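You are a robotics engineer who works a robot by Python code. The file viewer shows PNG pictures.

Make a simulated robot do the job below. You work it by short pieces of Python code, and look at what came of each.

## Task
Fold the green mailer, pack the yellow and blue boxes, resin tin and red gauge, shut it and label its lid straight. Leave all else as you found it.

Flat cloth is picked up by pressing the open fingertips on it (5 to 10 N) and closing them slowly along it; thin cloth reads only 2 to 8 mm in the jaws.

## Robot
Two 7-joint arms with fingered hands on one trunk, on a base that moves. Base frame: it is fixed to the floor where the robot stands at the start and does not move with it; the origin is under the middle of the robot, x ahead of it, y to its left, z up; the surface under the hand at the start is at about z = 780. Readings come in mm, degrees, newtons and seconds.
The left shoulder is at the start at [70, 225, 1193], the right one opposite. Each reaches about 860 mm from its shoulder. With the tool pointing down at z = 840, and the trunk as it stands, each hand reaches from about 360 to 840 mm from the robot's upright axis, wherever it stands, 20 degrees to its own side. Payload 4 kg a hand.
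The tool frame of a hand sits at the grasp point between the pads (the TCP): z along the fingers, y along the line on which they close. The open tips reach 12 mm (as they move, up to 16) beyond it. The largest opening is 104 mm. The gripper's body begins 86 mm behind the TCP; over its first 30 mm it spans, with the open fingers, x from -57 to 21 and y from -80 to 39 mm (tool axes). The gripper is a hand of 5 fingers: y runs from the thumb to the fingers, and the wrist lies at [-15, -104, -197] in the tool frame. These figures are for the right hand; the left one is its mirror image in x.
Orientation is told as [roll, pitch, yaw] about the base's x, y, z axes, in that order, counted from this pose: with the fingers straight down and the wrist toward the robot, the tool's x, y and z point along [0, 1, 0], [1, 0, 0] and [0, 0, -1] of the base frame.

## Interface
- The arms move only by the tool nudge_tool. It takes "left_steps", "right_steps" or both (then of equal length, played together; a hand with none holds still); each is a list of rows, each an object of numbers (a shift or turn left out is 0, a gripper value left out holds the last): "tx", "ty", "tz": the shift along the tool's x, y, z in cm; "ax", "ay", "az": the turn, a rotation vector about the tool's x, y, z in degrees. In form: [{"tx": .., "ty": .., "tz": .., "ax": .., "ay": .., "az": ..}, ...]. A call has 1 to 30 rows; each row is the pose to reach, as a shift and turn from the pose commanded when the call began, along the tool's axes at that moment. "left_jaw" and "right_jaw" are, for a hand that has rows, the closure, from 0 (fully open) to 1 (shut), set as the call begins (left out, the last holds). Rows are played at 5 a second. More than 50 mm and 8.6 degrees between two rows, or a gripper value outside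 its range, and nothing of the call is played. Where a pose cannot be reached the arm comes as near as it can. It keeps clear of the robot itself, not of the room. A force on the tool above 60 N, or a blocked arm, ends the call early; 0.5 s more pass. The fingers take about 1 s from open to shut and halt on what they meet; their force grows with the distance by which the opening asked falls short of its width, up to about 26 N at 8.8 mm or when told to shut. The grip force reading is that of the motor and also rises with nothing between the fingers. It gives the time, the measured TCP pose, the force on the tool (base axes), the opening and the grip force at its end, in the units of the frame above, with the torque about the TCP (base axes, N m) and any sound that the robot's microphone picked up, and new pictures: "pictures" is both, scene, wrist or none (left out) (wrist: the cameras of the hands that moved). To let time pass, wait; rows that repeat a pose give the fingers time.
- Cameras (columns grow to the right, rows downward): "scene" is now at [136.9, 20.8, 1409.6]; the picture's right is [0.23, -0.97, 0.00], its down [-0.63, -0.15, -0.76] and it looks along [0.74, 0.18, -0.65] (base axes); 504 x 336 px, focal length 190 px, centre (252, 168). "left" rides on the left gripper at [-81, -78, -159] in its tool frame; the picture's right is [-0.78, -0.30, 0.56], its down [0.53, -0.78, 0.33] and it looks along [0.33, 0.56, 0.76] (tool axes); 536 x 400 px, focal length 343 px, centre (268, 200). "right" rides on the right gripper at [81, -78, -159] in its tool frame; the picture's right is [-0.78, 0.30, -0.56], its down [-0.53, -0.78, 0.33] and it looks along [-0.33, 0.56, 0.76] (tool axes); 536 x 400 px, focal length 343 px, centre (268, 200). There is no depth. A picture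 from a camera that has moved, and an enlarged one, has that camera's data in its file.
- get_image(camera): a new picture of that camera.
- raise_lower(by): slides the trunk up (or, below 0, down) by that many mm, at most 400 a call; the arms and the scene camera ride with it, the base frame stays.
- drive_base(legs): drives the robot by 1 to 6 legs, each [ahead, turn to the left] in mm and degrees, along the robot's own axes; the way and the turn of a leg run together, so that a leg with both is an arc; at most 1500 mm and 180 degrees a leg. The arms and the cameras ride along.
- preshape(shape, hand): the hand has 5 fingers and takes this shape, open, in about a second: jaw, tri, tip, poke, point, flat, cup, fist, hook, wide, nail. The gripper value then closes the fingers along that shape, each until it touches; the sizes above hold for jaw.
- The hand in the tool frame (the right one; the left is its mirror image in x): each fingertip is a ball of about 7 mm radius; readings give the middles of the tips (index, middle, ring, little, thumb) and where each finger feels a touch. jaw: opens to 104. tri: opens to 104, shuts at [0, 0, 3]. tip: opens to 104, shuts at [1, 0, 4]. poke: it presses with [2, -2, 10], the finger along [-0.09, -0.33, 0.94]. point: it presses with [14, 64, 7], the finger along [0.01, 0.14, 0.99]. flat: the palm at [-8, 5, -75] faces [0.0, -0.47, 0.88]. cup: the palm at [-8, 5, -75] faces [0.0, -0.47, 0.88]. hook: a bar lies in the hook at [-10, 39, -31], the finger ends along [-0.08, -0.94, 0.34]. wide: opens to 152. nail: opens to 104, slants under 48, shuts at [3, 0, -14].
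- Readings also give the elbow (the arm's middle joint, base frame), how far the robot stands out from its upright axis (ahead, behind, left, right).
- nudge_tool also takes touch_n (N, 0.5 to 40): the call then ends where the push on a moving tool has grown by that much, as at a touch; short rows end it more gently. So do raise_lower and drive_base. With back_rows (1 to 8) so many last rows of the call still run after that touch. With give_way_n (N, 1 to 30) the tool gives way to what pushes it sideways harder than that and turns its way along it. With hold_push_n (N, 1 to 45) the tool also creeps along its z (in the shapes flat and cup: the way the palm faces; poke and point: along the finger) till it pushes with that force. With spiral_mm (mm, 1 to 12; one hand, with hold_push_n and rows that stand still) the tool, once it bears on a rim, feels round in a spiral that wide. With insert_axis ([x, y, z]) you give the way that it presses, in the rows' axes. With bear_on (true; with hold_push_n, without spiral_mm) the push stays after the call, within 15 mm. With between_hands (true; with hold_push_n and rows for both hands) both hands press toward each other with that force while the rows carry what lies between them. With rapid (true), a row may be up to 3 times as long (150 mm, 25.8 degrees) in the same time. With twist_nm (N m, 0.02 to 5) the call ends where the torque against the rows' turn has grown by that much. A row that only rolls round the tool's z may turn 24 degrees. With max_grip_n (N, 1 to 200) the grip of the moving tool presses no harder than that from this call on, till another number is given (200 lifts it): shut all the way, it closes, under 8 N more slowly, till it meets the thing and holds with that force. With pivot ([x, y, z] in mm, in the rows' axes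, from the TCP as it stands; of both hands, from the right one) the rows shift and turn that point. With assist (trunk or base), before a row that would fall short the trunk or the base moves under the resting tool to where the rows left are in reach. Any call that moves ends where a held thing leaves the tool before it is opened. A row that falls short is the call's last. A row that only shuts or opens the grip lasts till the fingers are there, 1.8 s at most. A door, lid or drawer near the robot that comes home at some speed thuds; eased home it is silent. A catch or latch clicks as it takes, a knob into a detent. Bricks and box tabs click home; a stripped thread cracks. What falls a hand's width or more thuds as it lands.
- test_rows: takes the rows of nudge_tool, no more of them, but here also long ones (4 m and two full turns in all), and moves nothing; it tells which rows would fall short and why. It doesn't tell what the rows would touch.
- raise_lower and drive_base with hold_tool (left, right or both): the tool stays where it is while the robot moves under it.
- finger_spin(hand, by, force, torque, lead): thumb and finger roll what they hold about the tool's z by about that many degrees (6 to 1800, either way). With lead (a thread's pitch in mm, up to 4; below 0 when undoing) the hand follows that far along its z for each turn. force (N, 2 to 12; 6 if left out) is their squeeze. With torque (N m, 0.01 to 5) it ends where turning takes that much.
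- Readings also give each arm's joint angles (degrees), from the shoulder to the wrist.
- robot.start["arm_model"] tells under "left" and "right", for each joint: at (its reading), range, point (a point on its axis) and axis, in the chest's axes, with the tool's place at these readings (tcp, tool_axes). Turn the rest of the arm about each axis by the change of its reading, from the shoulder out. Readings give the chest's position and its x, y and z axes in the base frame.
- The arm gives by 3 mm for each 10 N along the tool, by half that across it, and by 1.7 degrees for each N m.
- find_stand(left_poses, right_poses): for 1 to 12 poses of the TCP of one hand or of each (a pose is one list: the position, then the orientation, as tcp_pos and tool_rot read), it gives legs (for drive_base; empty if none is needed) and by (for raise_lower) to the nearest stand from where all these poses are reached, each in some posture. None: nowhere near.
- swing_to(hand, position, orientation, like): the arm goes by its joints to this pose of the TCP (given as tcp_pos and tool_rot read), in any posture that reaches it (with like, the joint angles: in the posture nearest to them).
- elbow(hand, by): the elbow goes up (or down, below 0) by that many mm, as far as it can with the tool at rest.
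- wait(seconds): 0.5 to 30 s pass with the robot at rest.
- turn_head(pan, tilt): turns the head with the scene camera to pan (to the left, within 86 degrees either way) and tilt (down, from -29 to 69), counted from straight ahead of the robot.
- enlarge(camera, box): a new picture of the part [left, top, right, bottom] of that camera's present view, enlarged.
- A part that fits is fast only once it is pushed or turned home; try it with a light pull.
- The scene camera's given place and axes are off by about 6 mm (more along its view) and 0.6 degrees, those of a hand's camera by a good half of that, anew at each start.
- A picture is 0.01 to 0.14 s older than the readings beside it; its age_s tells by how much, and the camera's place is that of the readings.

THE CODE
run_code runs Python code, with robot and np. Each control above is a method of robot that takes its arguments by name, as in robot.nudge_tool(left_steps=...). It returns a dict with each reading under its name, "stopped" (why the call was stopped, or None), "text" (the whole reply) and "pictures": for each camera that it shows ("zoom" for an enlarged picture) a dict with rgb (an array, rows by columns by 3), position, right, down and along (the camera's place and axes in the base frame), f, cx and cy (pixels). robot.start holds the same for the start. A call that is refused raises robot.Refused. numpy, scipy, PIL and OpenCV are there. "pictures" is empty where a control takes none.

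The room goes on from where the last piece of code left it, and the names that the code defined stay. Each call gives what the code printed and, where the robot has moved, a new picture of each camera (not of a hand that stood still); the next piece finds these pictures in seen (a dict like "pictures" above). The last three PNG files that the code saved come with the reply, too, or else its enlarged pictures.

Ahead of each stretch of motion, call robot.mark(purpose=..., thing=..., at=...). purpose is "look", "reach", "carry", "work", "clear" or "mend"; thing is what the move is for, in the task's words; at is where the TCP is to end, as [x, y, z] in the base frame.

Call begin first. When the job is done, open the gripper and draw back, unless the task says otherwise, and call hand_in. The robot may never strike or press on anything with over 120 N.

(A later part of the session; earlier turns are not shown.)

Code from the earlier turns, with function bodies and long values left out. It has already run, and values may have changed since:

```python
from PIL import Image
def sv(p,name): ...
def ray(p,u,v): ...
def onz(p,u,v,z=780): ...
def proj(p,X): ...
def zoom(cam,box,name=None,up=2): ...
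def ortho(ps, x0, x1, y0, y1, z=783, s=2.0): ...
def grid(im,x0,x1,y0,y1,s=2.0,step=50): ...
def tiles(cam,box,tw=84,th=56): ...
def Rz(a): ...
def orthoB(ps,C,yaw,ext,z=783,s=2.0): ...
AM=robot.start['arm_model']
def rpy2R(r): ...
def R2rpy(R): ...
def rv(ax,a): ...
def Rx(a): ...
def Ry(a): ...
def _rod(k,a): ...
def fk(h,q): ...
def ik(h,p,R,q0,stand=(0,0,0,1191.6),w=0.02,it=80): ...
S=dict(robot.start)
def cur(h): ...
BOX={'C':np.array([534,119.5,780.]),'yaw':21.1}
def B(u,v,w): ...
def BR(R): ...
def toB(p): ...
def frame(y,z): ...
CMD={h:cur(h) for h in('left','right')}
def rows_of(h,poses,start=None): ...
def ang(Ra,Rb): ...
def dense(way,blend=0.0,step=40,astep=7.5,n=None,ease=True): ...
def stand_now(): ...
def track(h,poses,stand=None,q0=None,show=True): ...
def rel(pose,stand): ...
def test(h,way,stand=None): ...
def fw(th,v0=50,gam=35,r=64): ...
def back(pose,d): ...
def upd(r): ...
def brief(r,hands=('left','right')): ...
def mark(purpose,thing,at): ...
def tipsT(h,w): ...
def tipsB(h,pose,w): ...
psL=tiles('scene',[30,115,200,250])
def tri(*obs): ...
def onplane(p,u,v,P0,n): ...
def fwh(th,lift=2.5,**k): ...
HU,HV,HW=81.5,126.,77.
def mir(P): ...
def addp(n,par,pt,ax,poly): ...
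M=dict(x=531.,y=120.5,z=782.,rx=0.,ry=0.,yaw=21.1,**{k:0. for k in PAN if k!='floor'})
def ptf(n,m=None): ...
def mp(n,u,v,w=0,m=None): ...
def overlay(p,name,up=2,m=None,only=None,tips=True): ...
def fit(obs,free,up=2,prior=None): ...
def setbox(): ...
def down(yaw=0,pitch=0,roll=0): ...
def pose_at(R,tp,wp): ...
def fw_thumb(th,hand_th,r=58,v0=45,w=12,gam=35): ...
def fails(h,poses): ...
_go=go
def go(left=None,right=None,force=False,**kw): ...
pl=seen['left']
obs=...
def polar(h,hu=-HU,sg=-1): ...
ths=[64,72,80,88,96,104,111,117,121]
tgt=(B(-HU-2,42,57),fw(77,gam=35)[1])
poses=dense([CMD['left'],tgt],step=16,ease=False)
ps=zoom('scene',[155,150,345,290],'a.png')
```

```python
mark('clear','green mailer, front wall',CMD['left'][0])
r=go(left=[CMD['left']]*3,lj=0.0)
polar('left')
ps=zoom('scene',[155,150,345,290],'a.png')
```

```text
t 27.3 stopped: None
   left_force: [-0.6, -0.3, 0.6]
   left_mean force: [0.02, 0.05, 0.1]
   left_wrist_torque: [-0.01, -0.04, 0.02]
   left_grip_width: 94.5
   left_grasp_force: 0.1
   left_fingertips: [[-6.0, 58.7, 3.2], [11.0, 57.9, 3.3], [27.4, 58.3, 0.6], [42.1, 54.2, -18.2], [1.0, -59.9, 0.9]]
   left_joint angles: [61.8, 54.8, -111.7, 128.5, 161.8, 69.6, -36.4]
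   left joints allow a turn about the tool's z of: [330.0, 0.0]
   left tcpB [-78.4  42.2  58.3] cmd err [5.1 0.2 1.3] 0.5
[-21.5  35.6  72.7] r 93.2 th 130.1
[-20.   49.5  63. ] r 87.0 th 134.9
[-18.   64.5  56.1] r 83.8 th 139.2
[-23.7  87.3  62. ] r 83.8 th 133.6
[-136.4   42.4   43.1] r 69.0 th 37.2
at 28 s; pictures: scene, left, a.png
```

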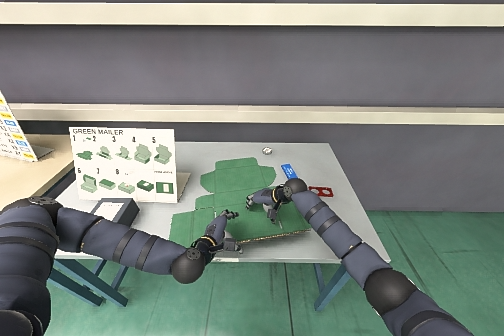

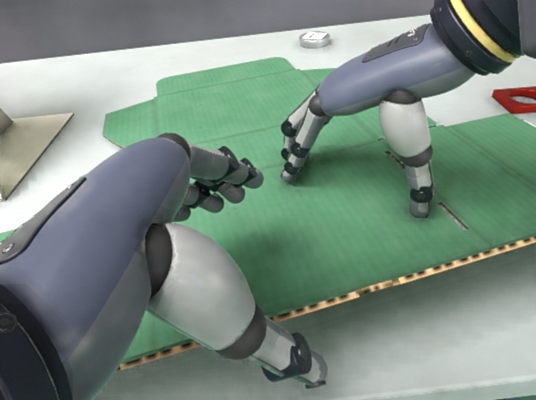

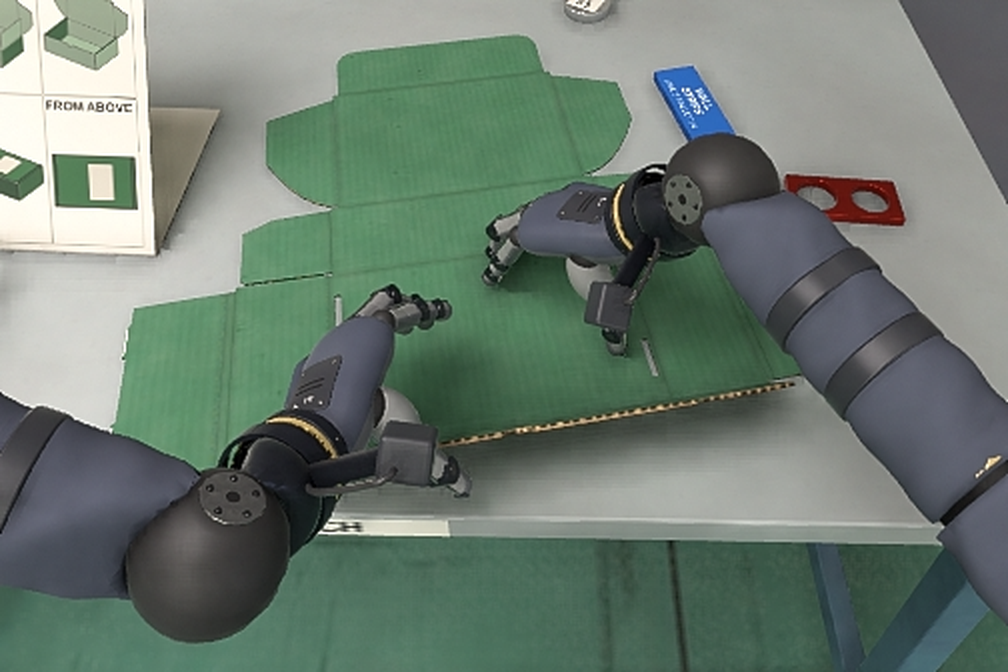

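```python
obs=[(ps,'iL',(76,285,1.4),134,309),(ps,'dL',(287.5,183,1.4),267,123),(ps,'dR',(287.5,-183,1.4),617,82),(ps,'floor',(-43.5,-120,1.4),649,358),
(ps,'F',(-158.5,-11,0),535,427),(ps,'F',(-158.5,11,0),503,433),(ps,'eFR',(-140,-200,0),794,384),(ps,'eKL',(140,200,1.4),244,234)]
Ms=dict(M);fit(obs,['x','y','yaw','F']);F_=M['F'];M.update(Ms);M['F']=F_+2
def margin(h,q):
    rg=np.array(AM[h]['range']);return np.minimum(q-rg[:,0],rg[:,1]-q).min()
SEEDS=[[20,10,0,110,0,-80,0],[30,30,-30,100,40,-70,0],[40,45,-50,100,50,-60,0],[0,5,10,120,-10,-80,20],[50,20,-20,70,30,-50,-40],[50,60,-70,90,80,-50,0]]
def best(h,pose,stand):
    b=None
    for s in SEEDS:
        q,e,ea,pts=ik(h,pose[0],pose[1],s,stand,it=60)
        sc=margin(h,q) if e<1 and ea<1 else -e-ea
        if b is None or sc>b[0]: b=(sc,q,pts)
    return b
def standB(u,v,hd,z=1192): 
    p=B(u,v,0);return (p[0],p[1],BOX['yaw']+hd,z)
FLAT=np.array([0,106,-19.])
def flatR(u,v,w,yaw,pitch=0): return pose_at(down(yaw,pitch),FLAT,B(u,v,w))
cands={'Lpinch':('left',(B(-81.5,20,55),fw(90,gam=30)[1])),'Llift':('left',(B(-81.5,20,95),fw(88,gam=26)[1])),
'Lhold':('left',(B(-15,40,13),down(-75))),'Rscoop':('right',flatR(240,-150,15,55)),'R90':('right',flatR(95,-150,165,70)),'Rend':('right',flatR(-60,-150,90,80)),
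'Rside':('right',flatR(-20,-260,12,80)),'Lside':('left',flatR(-20,260,12,-80)),'Rpinch':('right',(B(-81.5,-20,90),fw(90,gam=-30)[1])),'Rhold':('right',(B(-15,-40,13),down(75)))}
for st in [(-470,30,0,1192),(-470,30,0,1250),(-440,30,0,1250),(-490,30,0,1192)]:
    print(st)
    for k,(h,po) in cands.items():
        sc,q,pts=best(h,po,standB(*st));print('   ',k,round(sc),np.round(q))
```

```text
{'x': 545.9, 'y': 137.6, 'yaw': 23.6, 'F': 59.6} res mm [0.4 0.6 0.7 1.  0.6 1.  0.7 1.5]
(-470, 30, 0, 1192)
    Lpinch 15 [-13.  -7. -23. 129.   1. -74.  27.]
    Llift 10 [ -9.  -7. -28. 134.  -5. -83.  29.]
    Lhold 43 [ 53.  33. -79. 101.  65. -50. -12.]
    Rscoop 51 [ 51.  34. -51.  53.  87. -58. -56.]
    R90 49 [ 60.  62. -62.  93. 103. -66. -48.]
    Rend 31 [ 44.  78. -66. 113. 107. -51. -61.]
    Rside 52 [ 25.  69. -46.  84. 112. -63. -87.]
    Lside 52 [ 27.  67. -48.  92. 106. -58. -76.]
    Rpinch 7 [ 31.  48. -66. 137.  15. -66.  91.]
    Rhold 40 [ 38.  38. -59. 104.  66. -59. -25.]
(-470, 30, 0, 1250)
    Lpinch 23 [ -9.  10. -33. 121.   3. -61.  45.]
    Llift 17 [  7.  23. -50. 127.  -0. -72.  67.]
    Lhold 50 [ 37.  28. -64.  94.  59. -54. -24.]
    Rscoop 39 [ 44.  21. -20.  41.  63. -64. -69.]
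    R90 54 [ 55.  60. -64.  90. 102. -60. -53.]
    Rend 37 [ 39.  74. -68. 107. 105. -46. -66.]
    Rside 53 [ 24.  63. -48.  75. 111. -61. -93.]
    Lside 59 [ 25.  61. -51.  84. 105. -55. -83.]
    Rpinch 15 [ 22.  46. -65. 129.   8. -58.  89.]
    Rhold 48 [ 35.  36. -62.  96.  65. -52. -31.]
(-440, 30, 0, 1250)
    Lpinch 20 [-14.  11. -34. 124.  -0. -60.  46.]
    Llift 14 [-10.  11. -38. 130.  -6. -71.  49.]
    Lhold 44 [ 23.  24. -49. 100.  50. -64. -29.]
    Rscoop 52 [ 39.  29. -33.  54.  74. -60. -60.]
    R90 47 [ 53.  65. -64.  97. 102. -57. -50.]
    Rend 31 [ 37.  78. -70. 113. 104. -42. -65.]
    Rside 51 [ 19.  68. -47.  81. 113. -57. -94.]
    Lside 54 [ 21.  66. -51.  90. 106. -51. -83.]
    Rpinch 11 [ 18.  47. -66. 133.   3. -60.  91.]
    Rhold 42 [ 13.  23. -33. 102.  51. -72. -42.]
(-490, 30, 0, 1192)
    Lpinch 18 [ 11.  24. -47. 126.   8. -71.  68.]
    Llift 13 [ -6.  -8. -26. 131.  -4. -83.  29.]
    Lhold 47 [ 54.  32. -78.  97.  68. -50. -16.]
    Rscoop 42 [ 47.  19. -14.  44.  56. -72. -65.]
    R90 48 [ 62.  59. -62.  88. 103. -67. -50.]
    Rend 35 [ 46.  75. -65. 109. 107. -54. -61.]
    Rside 49 [ 29.  66. -46.  80. 110. -66. -87.]
    Lside 54 [ 30.  64. -49.  88. 105. -61. -77.]
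    Rpinch 10 [ 34.  47. -65. 134.  18. -65.  90.]
    Rhold 44 [ 40.  36. -59. 100.  68. -59. -28.]
at 28 s; pictures: none, as the robot has not moved
```

```python
ths=[66,78,90,102,112,121]
p1=[fw_thumb(t,75,r=58,v0=42,w=38) for t in ths]
p2=[fw_thumb(t,np.interp(t,[121,160],[75,70]),r=58,v0=42,w=38) for t in (121,123,129,137,145,152,157,160,160,160)]
print(fails('left',p1+p2))
CMD['right']=cur('right')
stN=standB(-477,62,0)
Rpre=rel(flatR(190,-235,120,55),stN)
print(toB(Rpre[0]),Rpre[0],R2rpy(Rpre[1]))
up=(B(15,-70,110),down(42))
pR=dense([CMD['right'],(B(15,-58,50),CMD['right'][1]),up,Rpre],blend=0.6)
print(len(pR),fails('right',pR))
for p in pR: print(tipsB('right',p,104)[4])
```

```text
None
[-160.5 -499.9  102. ] [ 604.  -384.6  882.6] [ 0.  0. 55.]
16 None
[-30.  -97.   26.7]
[ -28.2 -101.8   64.3]
[ -30.3 -111.5   98. ]
[ -41.5 -138.6  107.4]
[ -56.3 -172.7  106.8]
[ -71.1 -206.8  106.2]
[ -85.8 -240.9  105.5]
[-100.6 -274.9  104.9]
[-115.4 -309.   104.2]
[-130.1 -343.1  103.6]
[-144.9 -377.1  102.9]
[-159.6 -411.2  102.3]
[-174.3 -445.2  101.6]
[-189.  -479.3  101. ]
[-203.7 -513.3  100.3]
[-211.  -530.3  100. ]
at 30 s; pictures: scene
```

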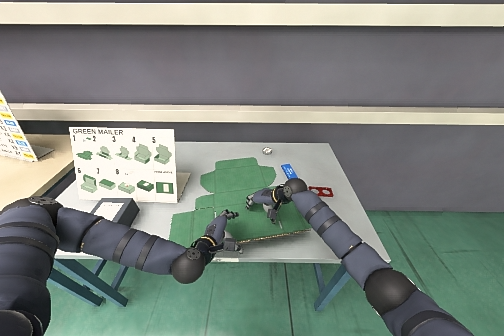

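```python
mark('work','green mailer, front wall',p2[-1][0])
r=go(left=p1,lj=0.64)
r=go(left=p2,right=pR)
polar('left')
ps=zoom('scene',[155,150,345,290],'a.png')
```

```text
t 32.6 stopped: None
   left_force: [-1.3, 0.6, 1.0]
   left_wrist_torque: [-0.04, 0.05, -0.03]
   left_grip_width: 34.8
   left_grasp_force: 0.1
   left_fingertips: [[-5.9, 23.9, 3.4], [10.5, 25.3, 3.1], [27.4, 25.4, 1.3], [42.2, 27.8, -12.1], [-1.0, -27.8, 3.0]]
   left_touch: [-, -, -, -, [2.5, -22.9, 6.4]]
   left_joint angles: [66.4, 56.7, -111.1, 123.2, 164.1, 61.6, -36.7]
   left joints allow a turn about the tool's z of: [320.0, 0.0]
   left tcpB [-29.4  44.8  66.6] cmd err [4.1 1.1 2.5] 0.4
t 37.7 stopped: None
   left_force: [0.6, -0.2, 0.4]
   left_wrist_torque: [0.05, -0.03, 0.0]
   left_grip_width: 33.9
   left_grasp_force: 0.0
   left_fingertips: [[-5.3, 25.4, 4.3], [11.0, 25.5, 3.9], [28.6, 26.5, -0.2], [42.6, 28.0, -12.4], [0.0, -25.5, 3.8]]
   left_touch: [-, -, -, -, [-0.4, -19.8, 3.5]]
   left_joint angles: [62.8, 54.3, -110.8, 115.6, 156.0, 60.2, -33.4]
   right_force: [-0.8, 0.6, 0.6]
   right_wrist_torque: [-0.02, 0.01, 0.02]
   right_grip_width: 103.7
   right_grasp_force: 0.1
   right_fingertips: [[6.3, 57.6, 3.0], [-10.6, 58.7, 4.9], [-27.5, 59.2, 0.7], [-42.8, 56.9, -18.6], [-0.3, -59.1, 1.9]]
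   right_joint angles: [44.1, 45.3, -24.9, 64.6, 80.7, -78.9, -57.6]
   left joints allow a turn about the tool's z of: [320.0, -10.0]
   right joints allow a turn about the tool's z of: [150.0, -40.0]
   left tcpB [-2.5 44.8 41.2] cmd err [3.4 1.  1.7] 0.4
   right tcpB [-162.  -501.4   91.2] cmd err [ -1.5  -1.5 -10.8] 0.3
[21.5 37.9 49.4] r 113.6 th 155.0
[24.7 51.5 41. ] r 113.3 th 159.5
[27.9 68.3 35.2] r 114.5 th 162.9
[28.7 86.8 37.6] r 116.0 th 161.8
[-25.4  42.7  29.5] r 62.7 th 153.3
at 38 s; pictures: scene, right, left, a.png
```

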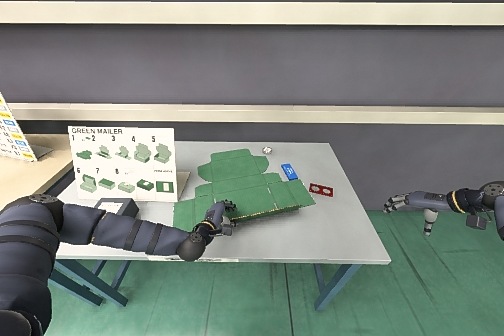

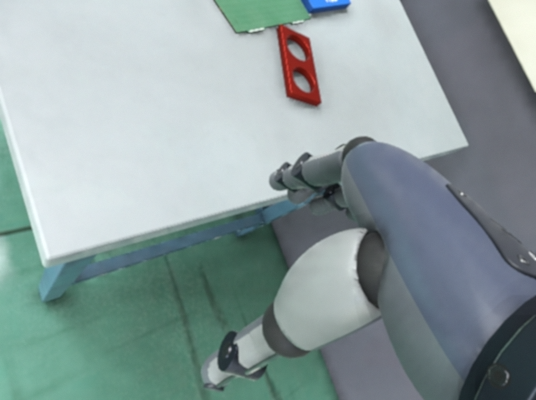

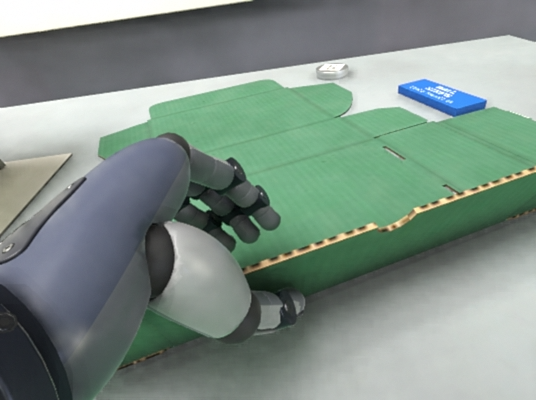

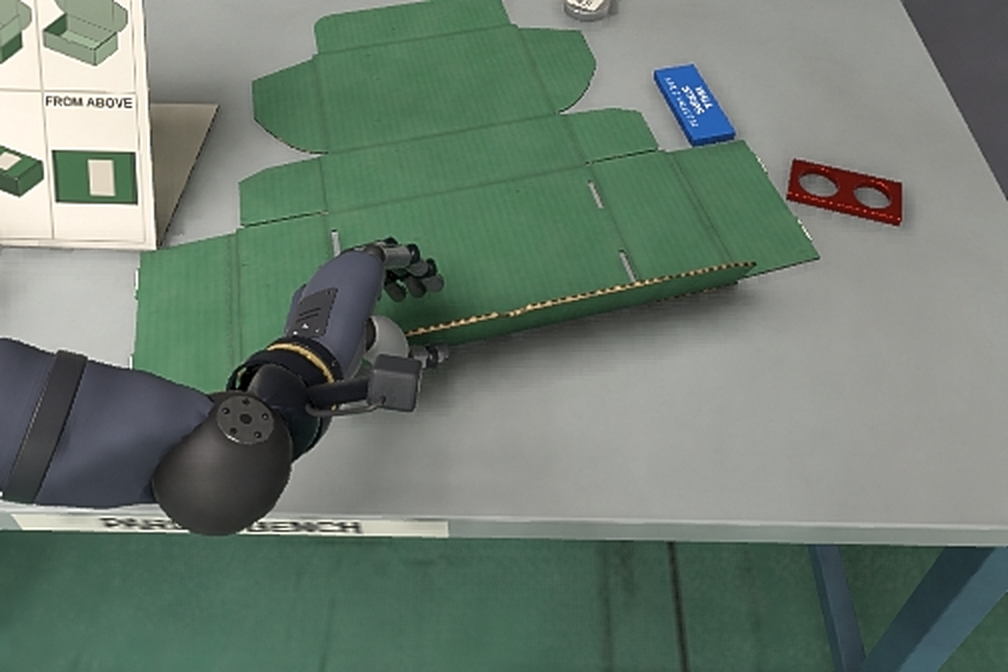

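```python
CMD['left']=cur('left');CMD['right']=cur('right')
pl=seen['left']
obs=[(ps,'iL',(76,285,1.4),142,252),(ps,'iR',(76,-285,1.4),744,140),(ps,'iR',(-76,-285,1.4),819,257),
(ps,'dL',(287.5,183,1.4),253,83),(ps,'dR',(287.5,-183,1.4),580,30),(ps,'floor',(43.5,-120,1.4),596,194),(ps,'eKL',(140,200,1.4),239,182),(ps,'eKR',(140,-200,1.4),642,112),
(ps,'F',(-158.5,-11,0),524,309),(ps,'F',(-158.5,11,0),495,315),(ps,'eFR',(-140,-200,0),755,263),
(pl,'floor',(43.5,-120,1.4),395*2,152*2),(pl,'F',(-158.5,-11,0),415*2,211*2),(pl,'F',(-158.5,11,0),377*2,225*2),(pl,'iR',(76,-285,1.4),490*2,107*2)]
fit(obs,['x','y','yaw','F']);setbox()
overlay(ps,'a.png')
polar('left')
psn=tiles('scene',[50,115,350,270],126,84)
ext2=(300,1150,-300,900)
Image.fromarray(grid(ortho(psn,*ext2,z=781,s=1.2),*ext2,s=1.2,step=100)).save('b.png')
a=ortho(psL,450,750,380,900,z=781,s=1.5);b=ortho(psn,450,750,380,900,z=781,s=1.5)
Image.fromarray(np.vstack([a,b])).save('c.png')
```

```text
{'x': 621.7, 'y': 166.4, 'yaw': 27.9, 'F': 67.6} res mm [1.  1.1 1.2 2.1 0.6 0.8 0.7 2.1 2.2 1.9 0.3 2.7 2.1 2.7 5.1]
[-55.2  45.4  49.4] r 54.7 th 118.7
[-51.1  58.8  41. ] r 49.9 th 127.5
[-46.7  75.3  35.2] r 48.5 th 135.9
[-44.7  93.7  37.6] r 51.6 th 135.4
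[-101.7   53.4   29.5] r 34.7 th 54.3
at 38 s; pictures: a.png, b.png, c.png
```

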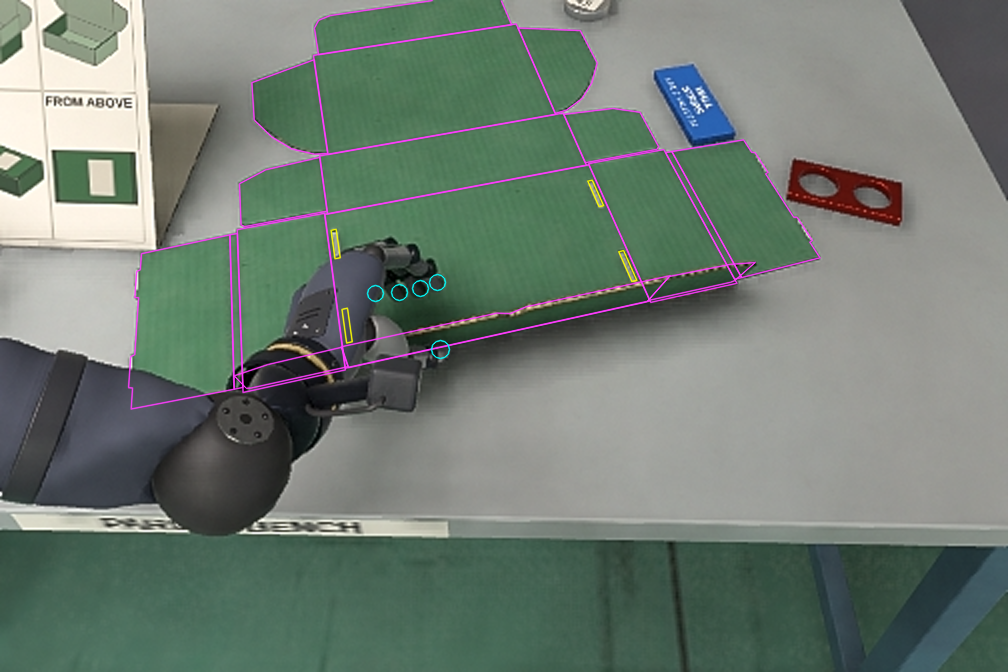

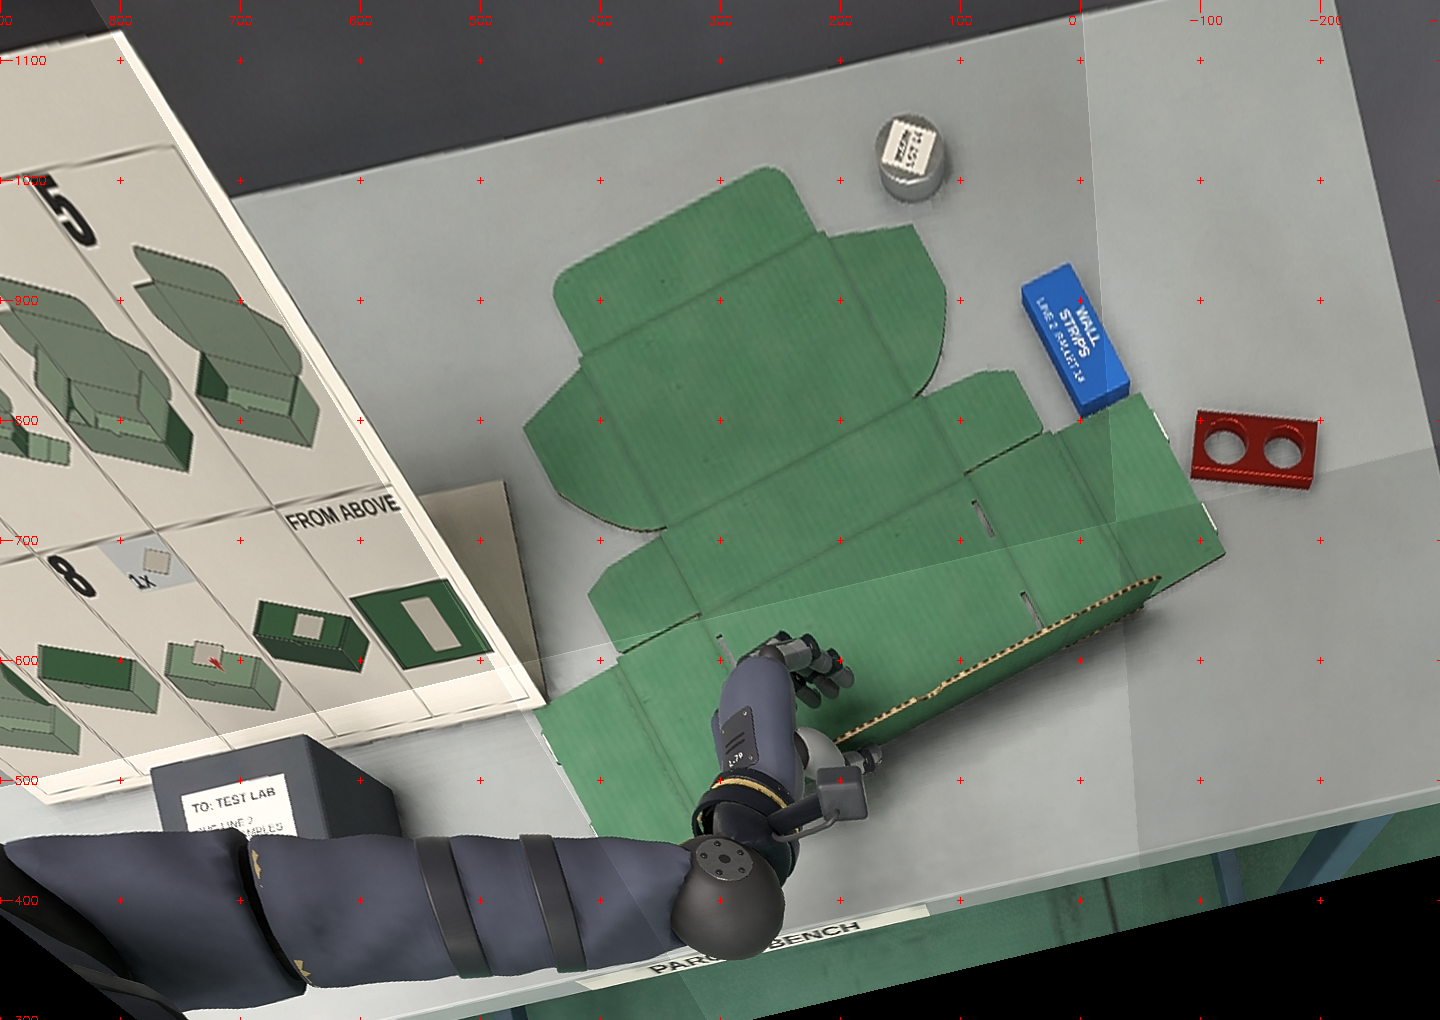

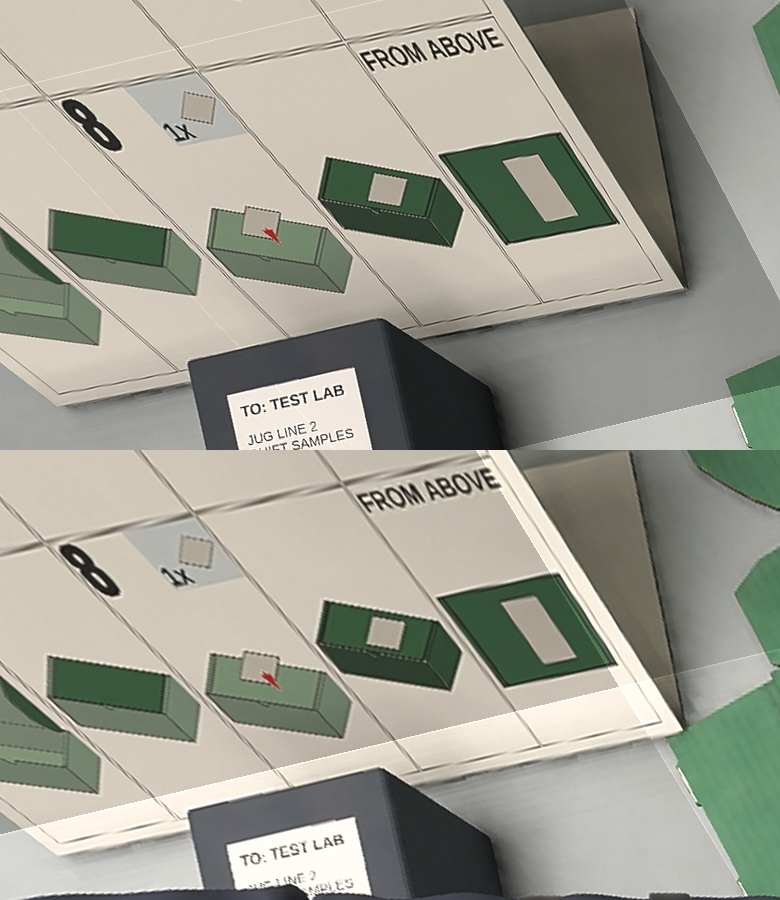

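```python
def arc(st,L,a):
    h=np.radians(st[2]);A=np.radians(a)
    c=L if abs(a)<1e-6 else 2*L/A*np.sin(A/2)
    return (st[0]+c*np.cos(h+A/2),st[1]+c*np.sin(h+A/2),st[2]+a,st[3])
stN=arc(stand_now(),60,24);print(stN)
d=np.array([-np.cos(np.radians(68)),0,np.sin(np.radians(68))])
p0=toB(CMD['left'][0])
wd=dense([CMD['left'],(B(*(p0+d*60+[-4,0,0])),CMD['left'][1]),(B(*(p0+d*60+[-10,0,65])),CMD['left'][1])],blend=0.5)
print(fails('left',wd))
q1,_=track('left',wd,show=0)
over=(B(-81.5-50,15,160),fw(68,gam=25)[1])
tg=rel(over,stN);print(tg[0],R2rpy(tg[1]))
q2,e,ea,pts=ik('left',tg[0],tg[1],[10,10,-40,120,10,-70,30],stand_now());print(q1,q2,e,ea,pts[3])
for s in np.linspace(0,1,11):
    p,R,pts,_=fk('left',q1+(q2-q1)*s);print(p+[0,0,1192],pts[5]+[0,0,1192])
```

```text
(np.float64(58.26073255390578), np.float64(12.48370099203494), 24.0, 1191.5)
left hand would fall short: row 4, 5 (row 4: joint 5 at its end (1 is at the shoulder); short by 30.0 mm and 0.0 degrees; another posture of the arm reaches the last pose; with assist the robot looks for a place from which the rows are in reach)
[445.1 -82.4 940.6] [-25.  -22.    3.9]
[ 100.1   53.8 -142.   135.2  161.1   72.7  -23.9] [  4.2  -6.1 -46.1 125.2 -26.7 -73.3  46.5] 0.000928585126472018 0.00012109593265685658 [ 107.5  175.8 -324.7]
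[497.7 177.4 940.8] [ 300.5  233.3 1030.6]
[451.2  39.4 966.9] [ 297.7  192.9 1021. ]
[364.4 -59.4 997.1] [ 288.7  150.5 1014.3]
[ 270.9 -114.7 1021.2] [ 275.6  108.8 1012.8]
[ 198.4 -143.9 1032.1] [ 261.2   70.4 1017.7]
[ 162.7 -168.9 1032. ] [ 248.9   37.6 1028.7]
[ 170.5 -199.3 1029.6] [ 241.9   12.3 1043.6]
[ 221.1 -224.9 1029.4] [ 242.1   -4.1 1058.8]
[ 303.5 -223.2 1024. ] [ 249.8  -10.9 1069.7]
[ 391.1 -175.8  997.5] [ 263.    -8.2 1071.9]
[445.1 -82.5 941.1] [ 277.4    3.2 1061.9]
at 38 s; pictures: scene
```

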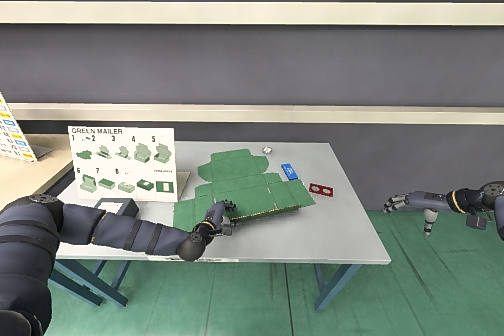

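```python
def inbox(C,yaw):
    class _c:
        def __enter__(s): s.o=dict(BOX);BOX['C']=np.array([C[0],C[1],780.6]);BOX['yaw']=yaw
        def __exit__(s,*a): BOX.update(s.o)
    return _c()
def bestF(h,pose,stand,seeds):
    out=[]
    for s in seeds:
        q,e,ea,pts=ik(h,pose[0],pose[1],s,stand,it=80)
        out.append((round(margin(h,q)) if e<1 and ea<1 else -round(e+ea),np.round(q)))
    return out
SF=[[62,54,-110,116,156,60,-33],[10,50,-60,130,150,60,-70],[90,60,-130,120,140,70,-20]]
for th in (66,55):
  for gam in (35,20):
    with inbox((520,125),24):
        a=fw(th,v0=50,gam=gam,r=50);b=(a[0]+[0,0,40],a[1])
        for st in (stand_now(),stN):
            print(th,gam,st[2],bestF('left',a,st,SF[:2]),bestF('left',b,st,SF[:2]))
```

```text
66 35 0.0 [(14, array([  51.,   50., -116.,  130.,  141.,   85.,  -38.])), (14, array([  2.,  49., -60., 130., 135.,  63., -63.]))] [(7, array([  54.,   52., -115.,  137.,  145.,   87.,  -41.])), (7, array([  5.,  51., -60., 137., 141.,  67., -68.]))]
66 35 24.0 [(18, array([  52.,   31., -117.,  126.,  144.,   77.,  -48.])), (18, array([ 11.,  34., -73., 126., 141.,  54., -80.]))] [(12, array([  56.,   31., -115.,  132.,  149.,   80.,  -52.])), (12, array([ 14.,  33., -73., 132., 147.,  60., -85.]))]
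66 20 0.0 [(7, array([  54.,   41., -114.,  132.,  157.,  101.,  -49.])), (12, array([  8.,  41., -64., 132., 142.,  82., -81.]))] [(4, array([  55.,   43., -109.,  138.,  160.,  104.,  -55.])), (6, array([ 11.,  41., -64., 138., 146.,  88., -85.]))]
66 20 24.0 [(7, array([  54.,   21., -115.,  126.,  157.,   94.,  -60.])), (18, array([ 13.,  25., -76., 126., 142.,  74., -95.]))] [(2, array([  58.,   21., -113.,  132.,  162.,   99.,  -63.])), (12, array([ 16.,  24., -76., 132., 146.,  80., -99.]))]
55 35 0.0 [(19, array([  46.,   46., -118.,  125.,  128.,   93.,  -40.])), (19, array([ -3.,  46., -62., 125., 116.,  63., -58.]))] [(11, array([  49.,   48., -117.,  133.,  131.,   94.,  -44.])), (11, array([ -1.,  48., -62., 133., 121.,  66., -64.]))]
55 35 24.0 [(23, array([  47.,   29., -119.,  121.,  129.,   81.,  -48.])), (23, array([  6.,  33., -74., 121., 119.,  49., -71.]))] [(16, array([  51.,   30., -118.,  128.,  133.,   83.,  -53.])), (16, array([  8.,  34., -74., 128., 126.,  53., -79.]))]
55 20 0.0 [(6, array([  49.,   37., -117.,  127.,  142.,  109.,  -52.])), (17, array([  3.,  39., -67., 127., 123.,  80., -77.]))] [(3, array([  52.,   38., -117.,  134.,  144.,  112.,  -56.])), (10, array([  5.,  39., -67., 134., 126.,  84., -83.]))]
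55 20 24.0 [(17, array([  48.,   20., -119.,  122.,  140.,   98.,  -62.])), (22, array([  8.,  26., -78., 122., 123.,  68., -88.]))] [(13, array([  52.,   20., -118.,  128.,  144.,  102.,  -66.])), (16, array([ 10.,  25., -78., 128., 127.,  73., -95.]))]
at 38 s; pictures: none, as the robot has not moved
```

```python
pin=fw(66,v0=52,gam=35,r=52)
with inbox((520,125),24): pin2=fw(66,v0=52,gam=35,r=52)
mark('mend','green mailer',pin2[0])
r=go(left=dense([CMD['left'],pin],n=2),quiet=True)
r=go(left=[pin],lj=1.0,max_grip_n=18)
r=go(left=dense([pin,(pin2[0]+[0,0,1],pin2[1])],step=20))
ps=zoom('scene',[155,150,345,290],'a.png')
```

```text
t 40.7 stopped: None
   left_force: [0.7, -0.2, 0.5]
   left_mean force: [-0.07, 0.08, -0.07]
   left_wrist_torque: [0.06, -0.03, -0.12]
   left_grip_width: 0.8
   left_grasp_force: 17.3
   left_fingertips: [[-6.0, 3.5, 4.0], [10.9, 4.5, 2.1], [28.2, 3.7, 0.8], [42.9, 3.7, -12.1], [-0.2, -9.4, 2.1]]
   left_touch: [[-6.2, -1.3, 4.1], [10.7, -1.5, 3.2], [27.8, -1.3, 1.1], [43.2, -0.9, -11.4], [-0.6, -4.6, 2.3]]
   left_joint angles: [60.1, 51.0, -111.8, 119.2, 152.4, 73.4, -33.3]
   left joints allow a turn about the tool's z of: [320.0, -20.0]
   left tcpB [-102.5   51.6   50.2] cmd err [ 0.2 -0.4  1.2] 0.4
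t 42.6 stopped: None
   left_force: [-1.1, 0.7, 0.3]
   left_wrist_torque: [0.06, -0.03, 0.01]
   left_grip_width: 0.5
   left_grasp_force: 17.9
   left_fingertips: [[-3.6, 3.5, 4.3], [10.9, 4.5, 2.1], [28.4, 3.5, -0.3], [42.8, 2.1, -13.8], [-0.1, -8.7, 1.6]]
   left_touch: [[-4.3, 0.2, 4.6], [11.7, -1.3, 3.0], [27.2, -3.0, 1.7], -, [0.1, -3.2, 2.0]]
   left_joint angles: [51.5, 49.7, -117.0, 130.6, 141.0, 86.5, -36.7]
   left joints allow a turn about the tool's z of: [140.0, -100.0]
   left tcpB [-208.3   70.    49.3] cmd err [-0.1  0.1 -0.7] 0.4
at 43 s; pictures: scene, left, a.png
```

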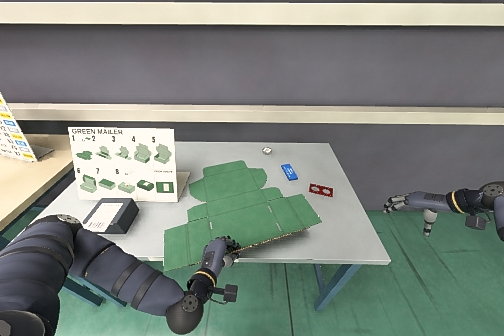

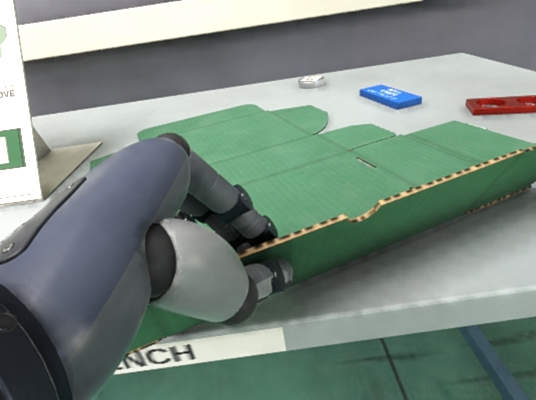

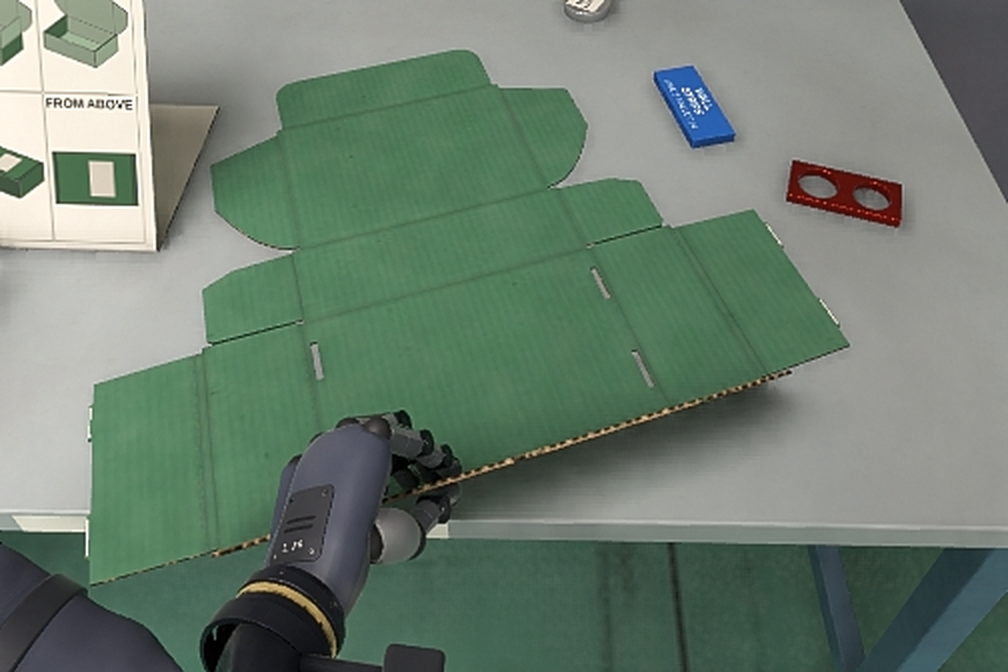

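```python
pl=seen['left']
obs=[(ps,'iL',(76,285,1.4),94,385),(ps,'iL',(-76,285,1.4),90,584),(ps,'iR',(76,-285,1.4),753,210),(ps,'iR',(-76,-285,1.4),849,345),
(ps,'dL',(287.5,183,1.4),211,167),(ps,'dR',(287.5,-183,1.4),568,89),(ps,'floor',(43.5,-120,1.4),600,282),(ps,'floor',(43.5,120,1.4),317,361),(ps,'eKL',(140,200,1.4),203,291),(ps,'eKR',(140,-200,1.4),641,182),
(ps,'F',(-158.5,-11,0),527,454),(ps,'F',(-158.5,11,0),498,464),(ps,'eFR',(-140,-200,0),791,372),
(pl,'floor',(43.5,-120,1.4),366*2,163*2),(pl,'F',(-158.5,-11,0),381*2,203*2),(pl,'F',(-158.5,11,0),345*2,216*2),(pl,'iR',(76,-285,1.4),455*2,121*2)]
fit(obs,['x','y','yaw','F']);setbox()
overlay(ps,'a.png')
polar('left')
print(toB([0,0,0]))
```

```text
{'x': 517.1, 'y': 140.0, 'yaw': 31.4, 'F': 65.1} res mm [1.4 2.1 1.3 2.5 0.9 0.3 1.3 1.5 0.9 1.1 9.5 7.2 2.  2.6 4.3 3.5 1. ]
[-97.5  44.7  49.4] r 50.6 th 71.6
[-92.3  57.3  43.8] r 43.8 th 75.7
[-87.9  72.5  36. ] r 35.2 th 79.5
[-87.9  92.2  37.9] r 37.0 th 80.1
[-108.1   50.5   44.6] r 50.7 th 58.4
[-514.3  149.9 -780.6]
at 43 s; pictures: a.png
```

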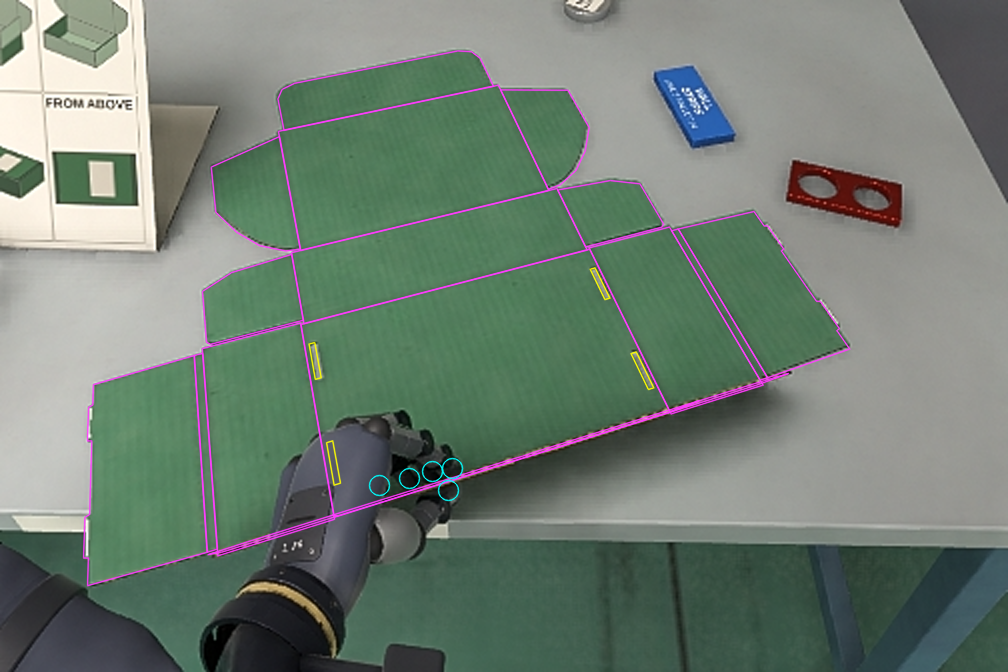

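```python
def xform(pose,R,c,t=(0,0,0)):
    c=np.array(c,float);return c+R@(pose[0]-c)+np.array(t,float),R@pose[1]
P0=CMD['left']
P1=xform(P0,Rz(-6.4),P0[0],(12,0,0))
Cn=xform((BOX['C'],np.eye(3)),Rz(-6.4),P0[0],(12,0,0))[0];print(Cn)
for L,a in((60,24),(50,24),(45,26)):
    sts=[arc(stand_now(),L*f,a*f) for f in np.linspace(0,1,7)]
    way=[P1]+[rel(P1,s) for s in sts[1:]]
    with inbox(Cn,25):
        up_=(P1[0]+[0,0,45],P1[1]);way.append(rel(up_,sts[-1]))
        print(L,a,toB([sts[-1][0],sts[-1][1],0]),fails('left',way))
        sc=flatR(240,-150,15,55)
        print('  R',best('right',sc,sts[-1])[:2],fails('right',[rel(sc,sts[-1])]))
```

```text
[529.4 127.5 780.6]
60 24 [-476.    94.8 -780.6] None
  R (np.float64(36.2714438325286), array([ 55.4,  32.6, -49.3,  38.3,  92. , -62.2, -69.6])) None
50 24 [-485.7   97.1 -780.6] None
  R (np.float64(29.383933319000864), array([ 52.6,  21.2,  -9.9,  31.4,  56.8, -73.1, -76.3])) None
45 26 [-490.4   99.  -780.6] None
  R (np.float64(30.656315151177594), array([ 59.9,  34.2, -61. ,  32.7, 104.2, -59.7, -73.6])) None
at 43 s; pictures: scene
```

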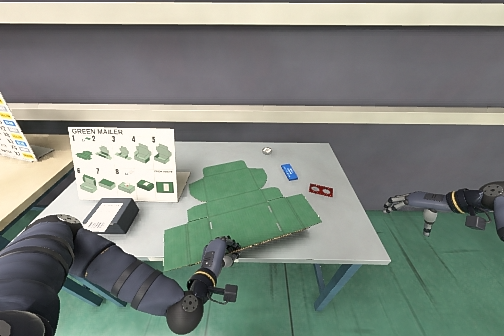

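```python
Rb=Rz(25)
Rl=Rb@Rx(-4)@Ry(4.9)@Rb.T@Rz(-6.4)
Plift=xform(P0,Rl,P0[0],(12,0,43))
mid=xform(P0,Rz(-2),P0[0],(4,0,12))
mark('work','green mailer',Plift[0])
r=go(left=dense([P0,Plift],n=5))
mark('reach','green mailer, back wall',B(180,-235,110))
r=robot.drive_base(legs=[[70,0],[0,25]],hold_tool='left');upd(r);print(r['text'])
r=robot.preshape(shape='flat',hand='right');upd(r);print(S['right_fingertips'])
CMD['left']=cur('left');CMD['right']=cur('right')
```

```text
t 44.1 stopped: None
   left_force: [-0.4, 0.2, -0.5]
   left_wrist_torque: [0.06, 0.01, 0.02]
   left_grip_width: 0.6
   left_grasp_force: 18.3
   left_fingertips: [[-1.6, 5.7, 4.3], [10.5, 3.1, 1.4], [26.7, 1.1, -0.3], [42.8, 2.1, -13.8], [-0.1, -8.7, 1.6]]
   left_touch: [[-2.6, 1.0, 4.3], [9.9, -1.6, 2.3], [26.2, -5.3, 0.1], -, [0.2, -4.2, 1.5]]
   left_joint angles: [59.0, 59.2, -115.5, 136.2, 145.1, 70.6, -34.8]
   left joints allow a turn about the tool's z of: [310.0, -20.0]
   left tcpB [-89.3  43.8  92.5] cmd err [ 1.  -0.4 -0.5] 0.5
t: 50.2
left_tcp_pos: [419.1, 130.1, 871.5]
left_tool_rot: [-40.0, -19.7, 19.4]
left_force: [0.0, 0.8, -0.2]
left_wrist_torque: [0.04, -0.05, 0.06]
left_grip_width: 0.5
left_grasp_force: 17.2
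left_shape: jaw
left_fingertips: [[-5.9, 4.2, 4.6], [9.8, 2.5, 1.9], [27.2, 2.1, -0.7], [42.0, 1.1, -12.3], [-0.8, -8.4, 1.6]]
left_touch: [[-5.7, -1.0, 4.7], [10.2, -2.2, 2.1], [27.0, -3.4, -0.7], -, [0.2, -4.0, 1.9]]
left_joint angles: [62.1, 38.0, -116.6, 132.3, 150.7, 63.7, -44.3]
left_elbow: [174.0, 504.4, 1058.9]
right_tcp_pos: [780.8, -98.3, 872.3]
right_tool_rot: [0.1, 0.4, 79.9]
right_force: [0.2, 0.0, 0.3]
right_wrist_torque: [0.03, -0.01, -0.02]
right_grip_width: 103.7
right_grasp_force: 0.0
right_shape: jaw
right_fingertips: [[6.3, 57.6, 3.0], [-10.6, 58.7, 4.9], [-27.5, 59.2, 0.7], [-42.8, 56.9, -18.6], [-0.3, -59.1, 1.9]]
right_joint angles: [44.1, 45.0, -24.7, 64.2, 80.5, -79.2, -58.0]
right_elbow: [489.4, -307.3, 1033.2]
trunk travel left (down, up): [-688.0, 252.0]
robot x, y, heading: [75.9, -1.8, 24.5]
stands out: [682.0, 270.0, 489.0, 535.0]
chest position: [71.4, 0.8, 1193.0]
chest axes: [[0.9083, 0.4184, -0.0003], [-0.4184, 0.9083, -0.0001], [0.0002, 0.0002, 1.0]]
head pan, tilt: [13.4, 40.6]
[[11.0, 90.9, -19.4], [-11.3, 103.2, -15.9], [-31.7, 91.6, -16.9], [-53.3, 70.4, -30.2], [47.4, 52.3, -46.0]]
at 51 s; pictures: scene, right, left
```

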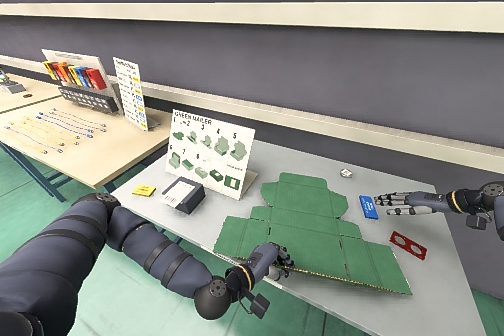

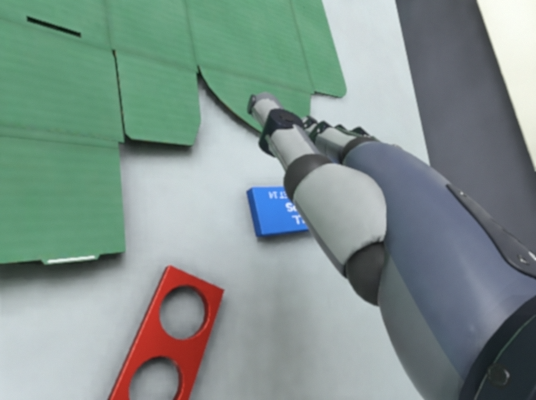

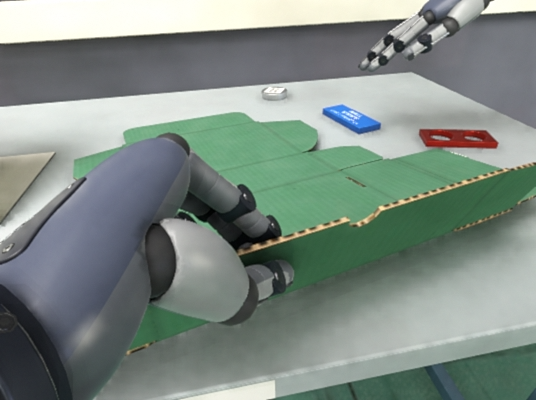

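```python
mark('look','green mailer',CMD['right'][0])
r=robot.turn_head(pan=-10,tilt=48);upd(r)
pl=robot.get_image(camera='left')['pictures']['left'];pr=robot.get_image(camera='right')['pictures']['right']
sc=r['pictures']['scene']
c=proj(sc,B(60,0,0));print(c)
SB=[int(c[0]-120),int(c[1]-80),int(c[0]+120),int(c[1]+80)]
ps=zoom('scene',SB)
M.update(x=529.4,y=127.5,yaw=25,z=782+34,rx=-4,ry=4.9,F=61)
overlay(ps,'a.png');overlay(pr,'b.png');overlay(pl,'c.png')
```

```text
[244.  199.7]
at 52 s; pictures: scene, a.png, b.png, c.png
```

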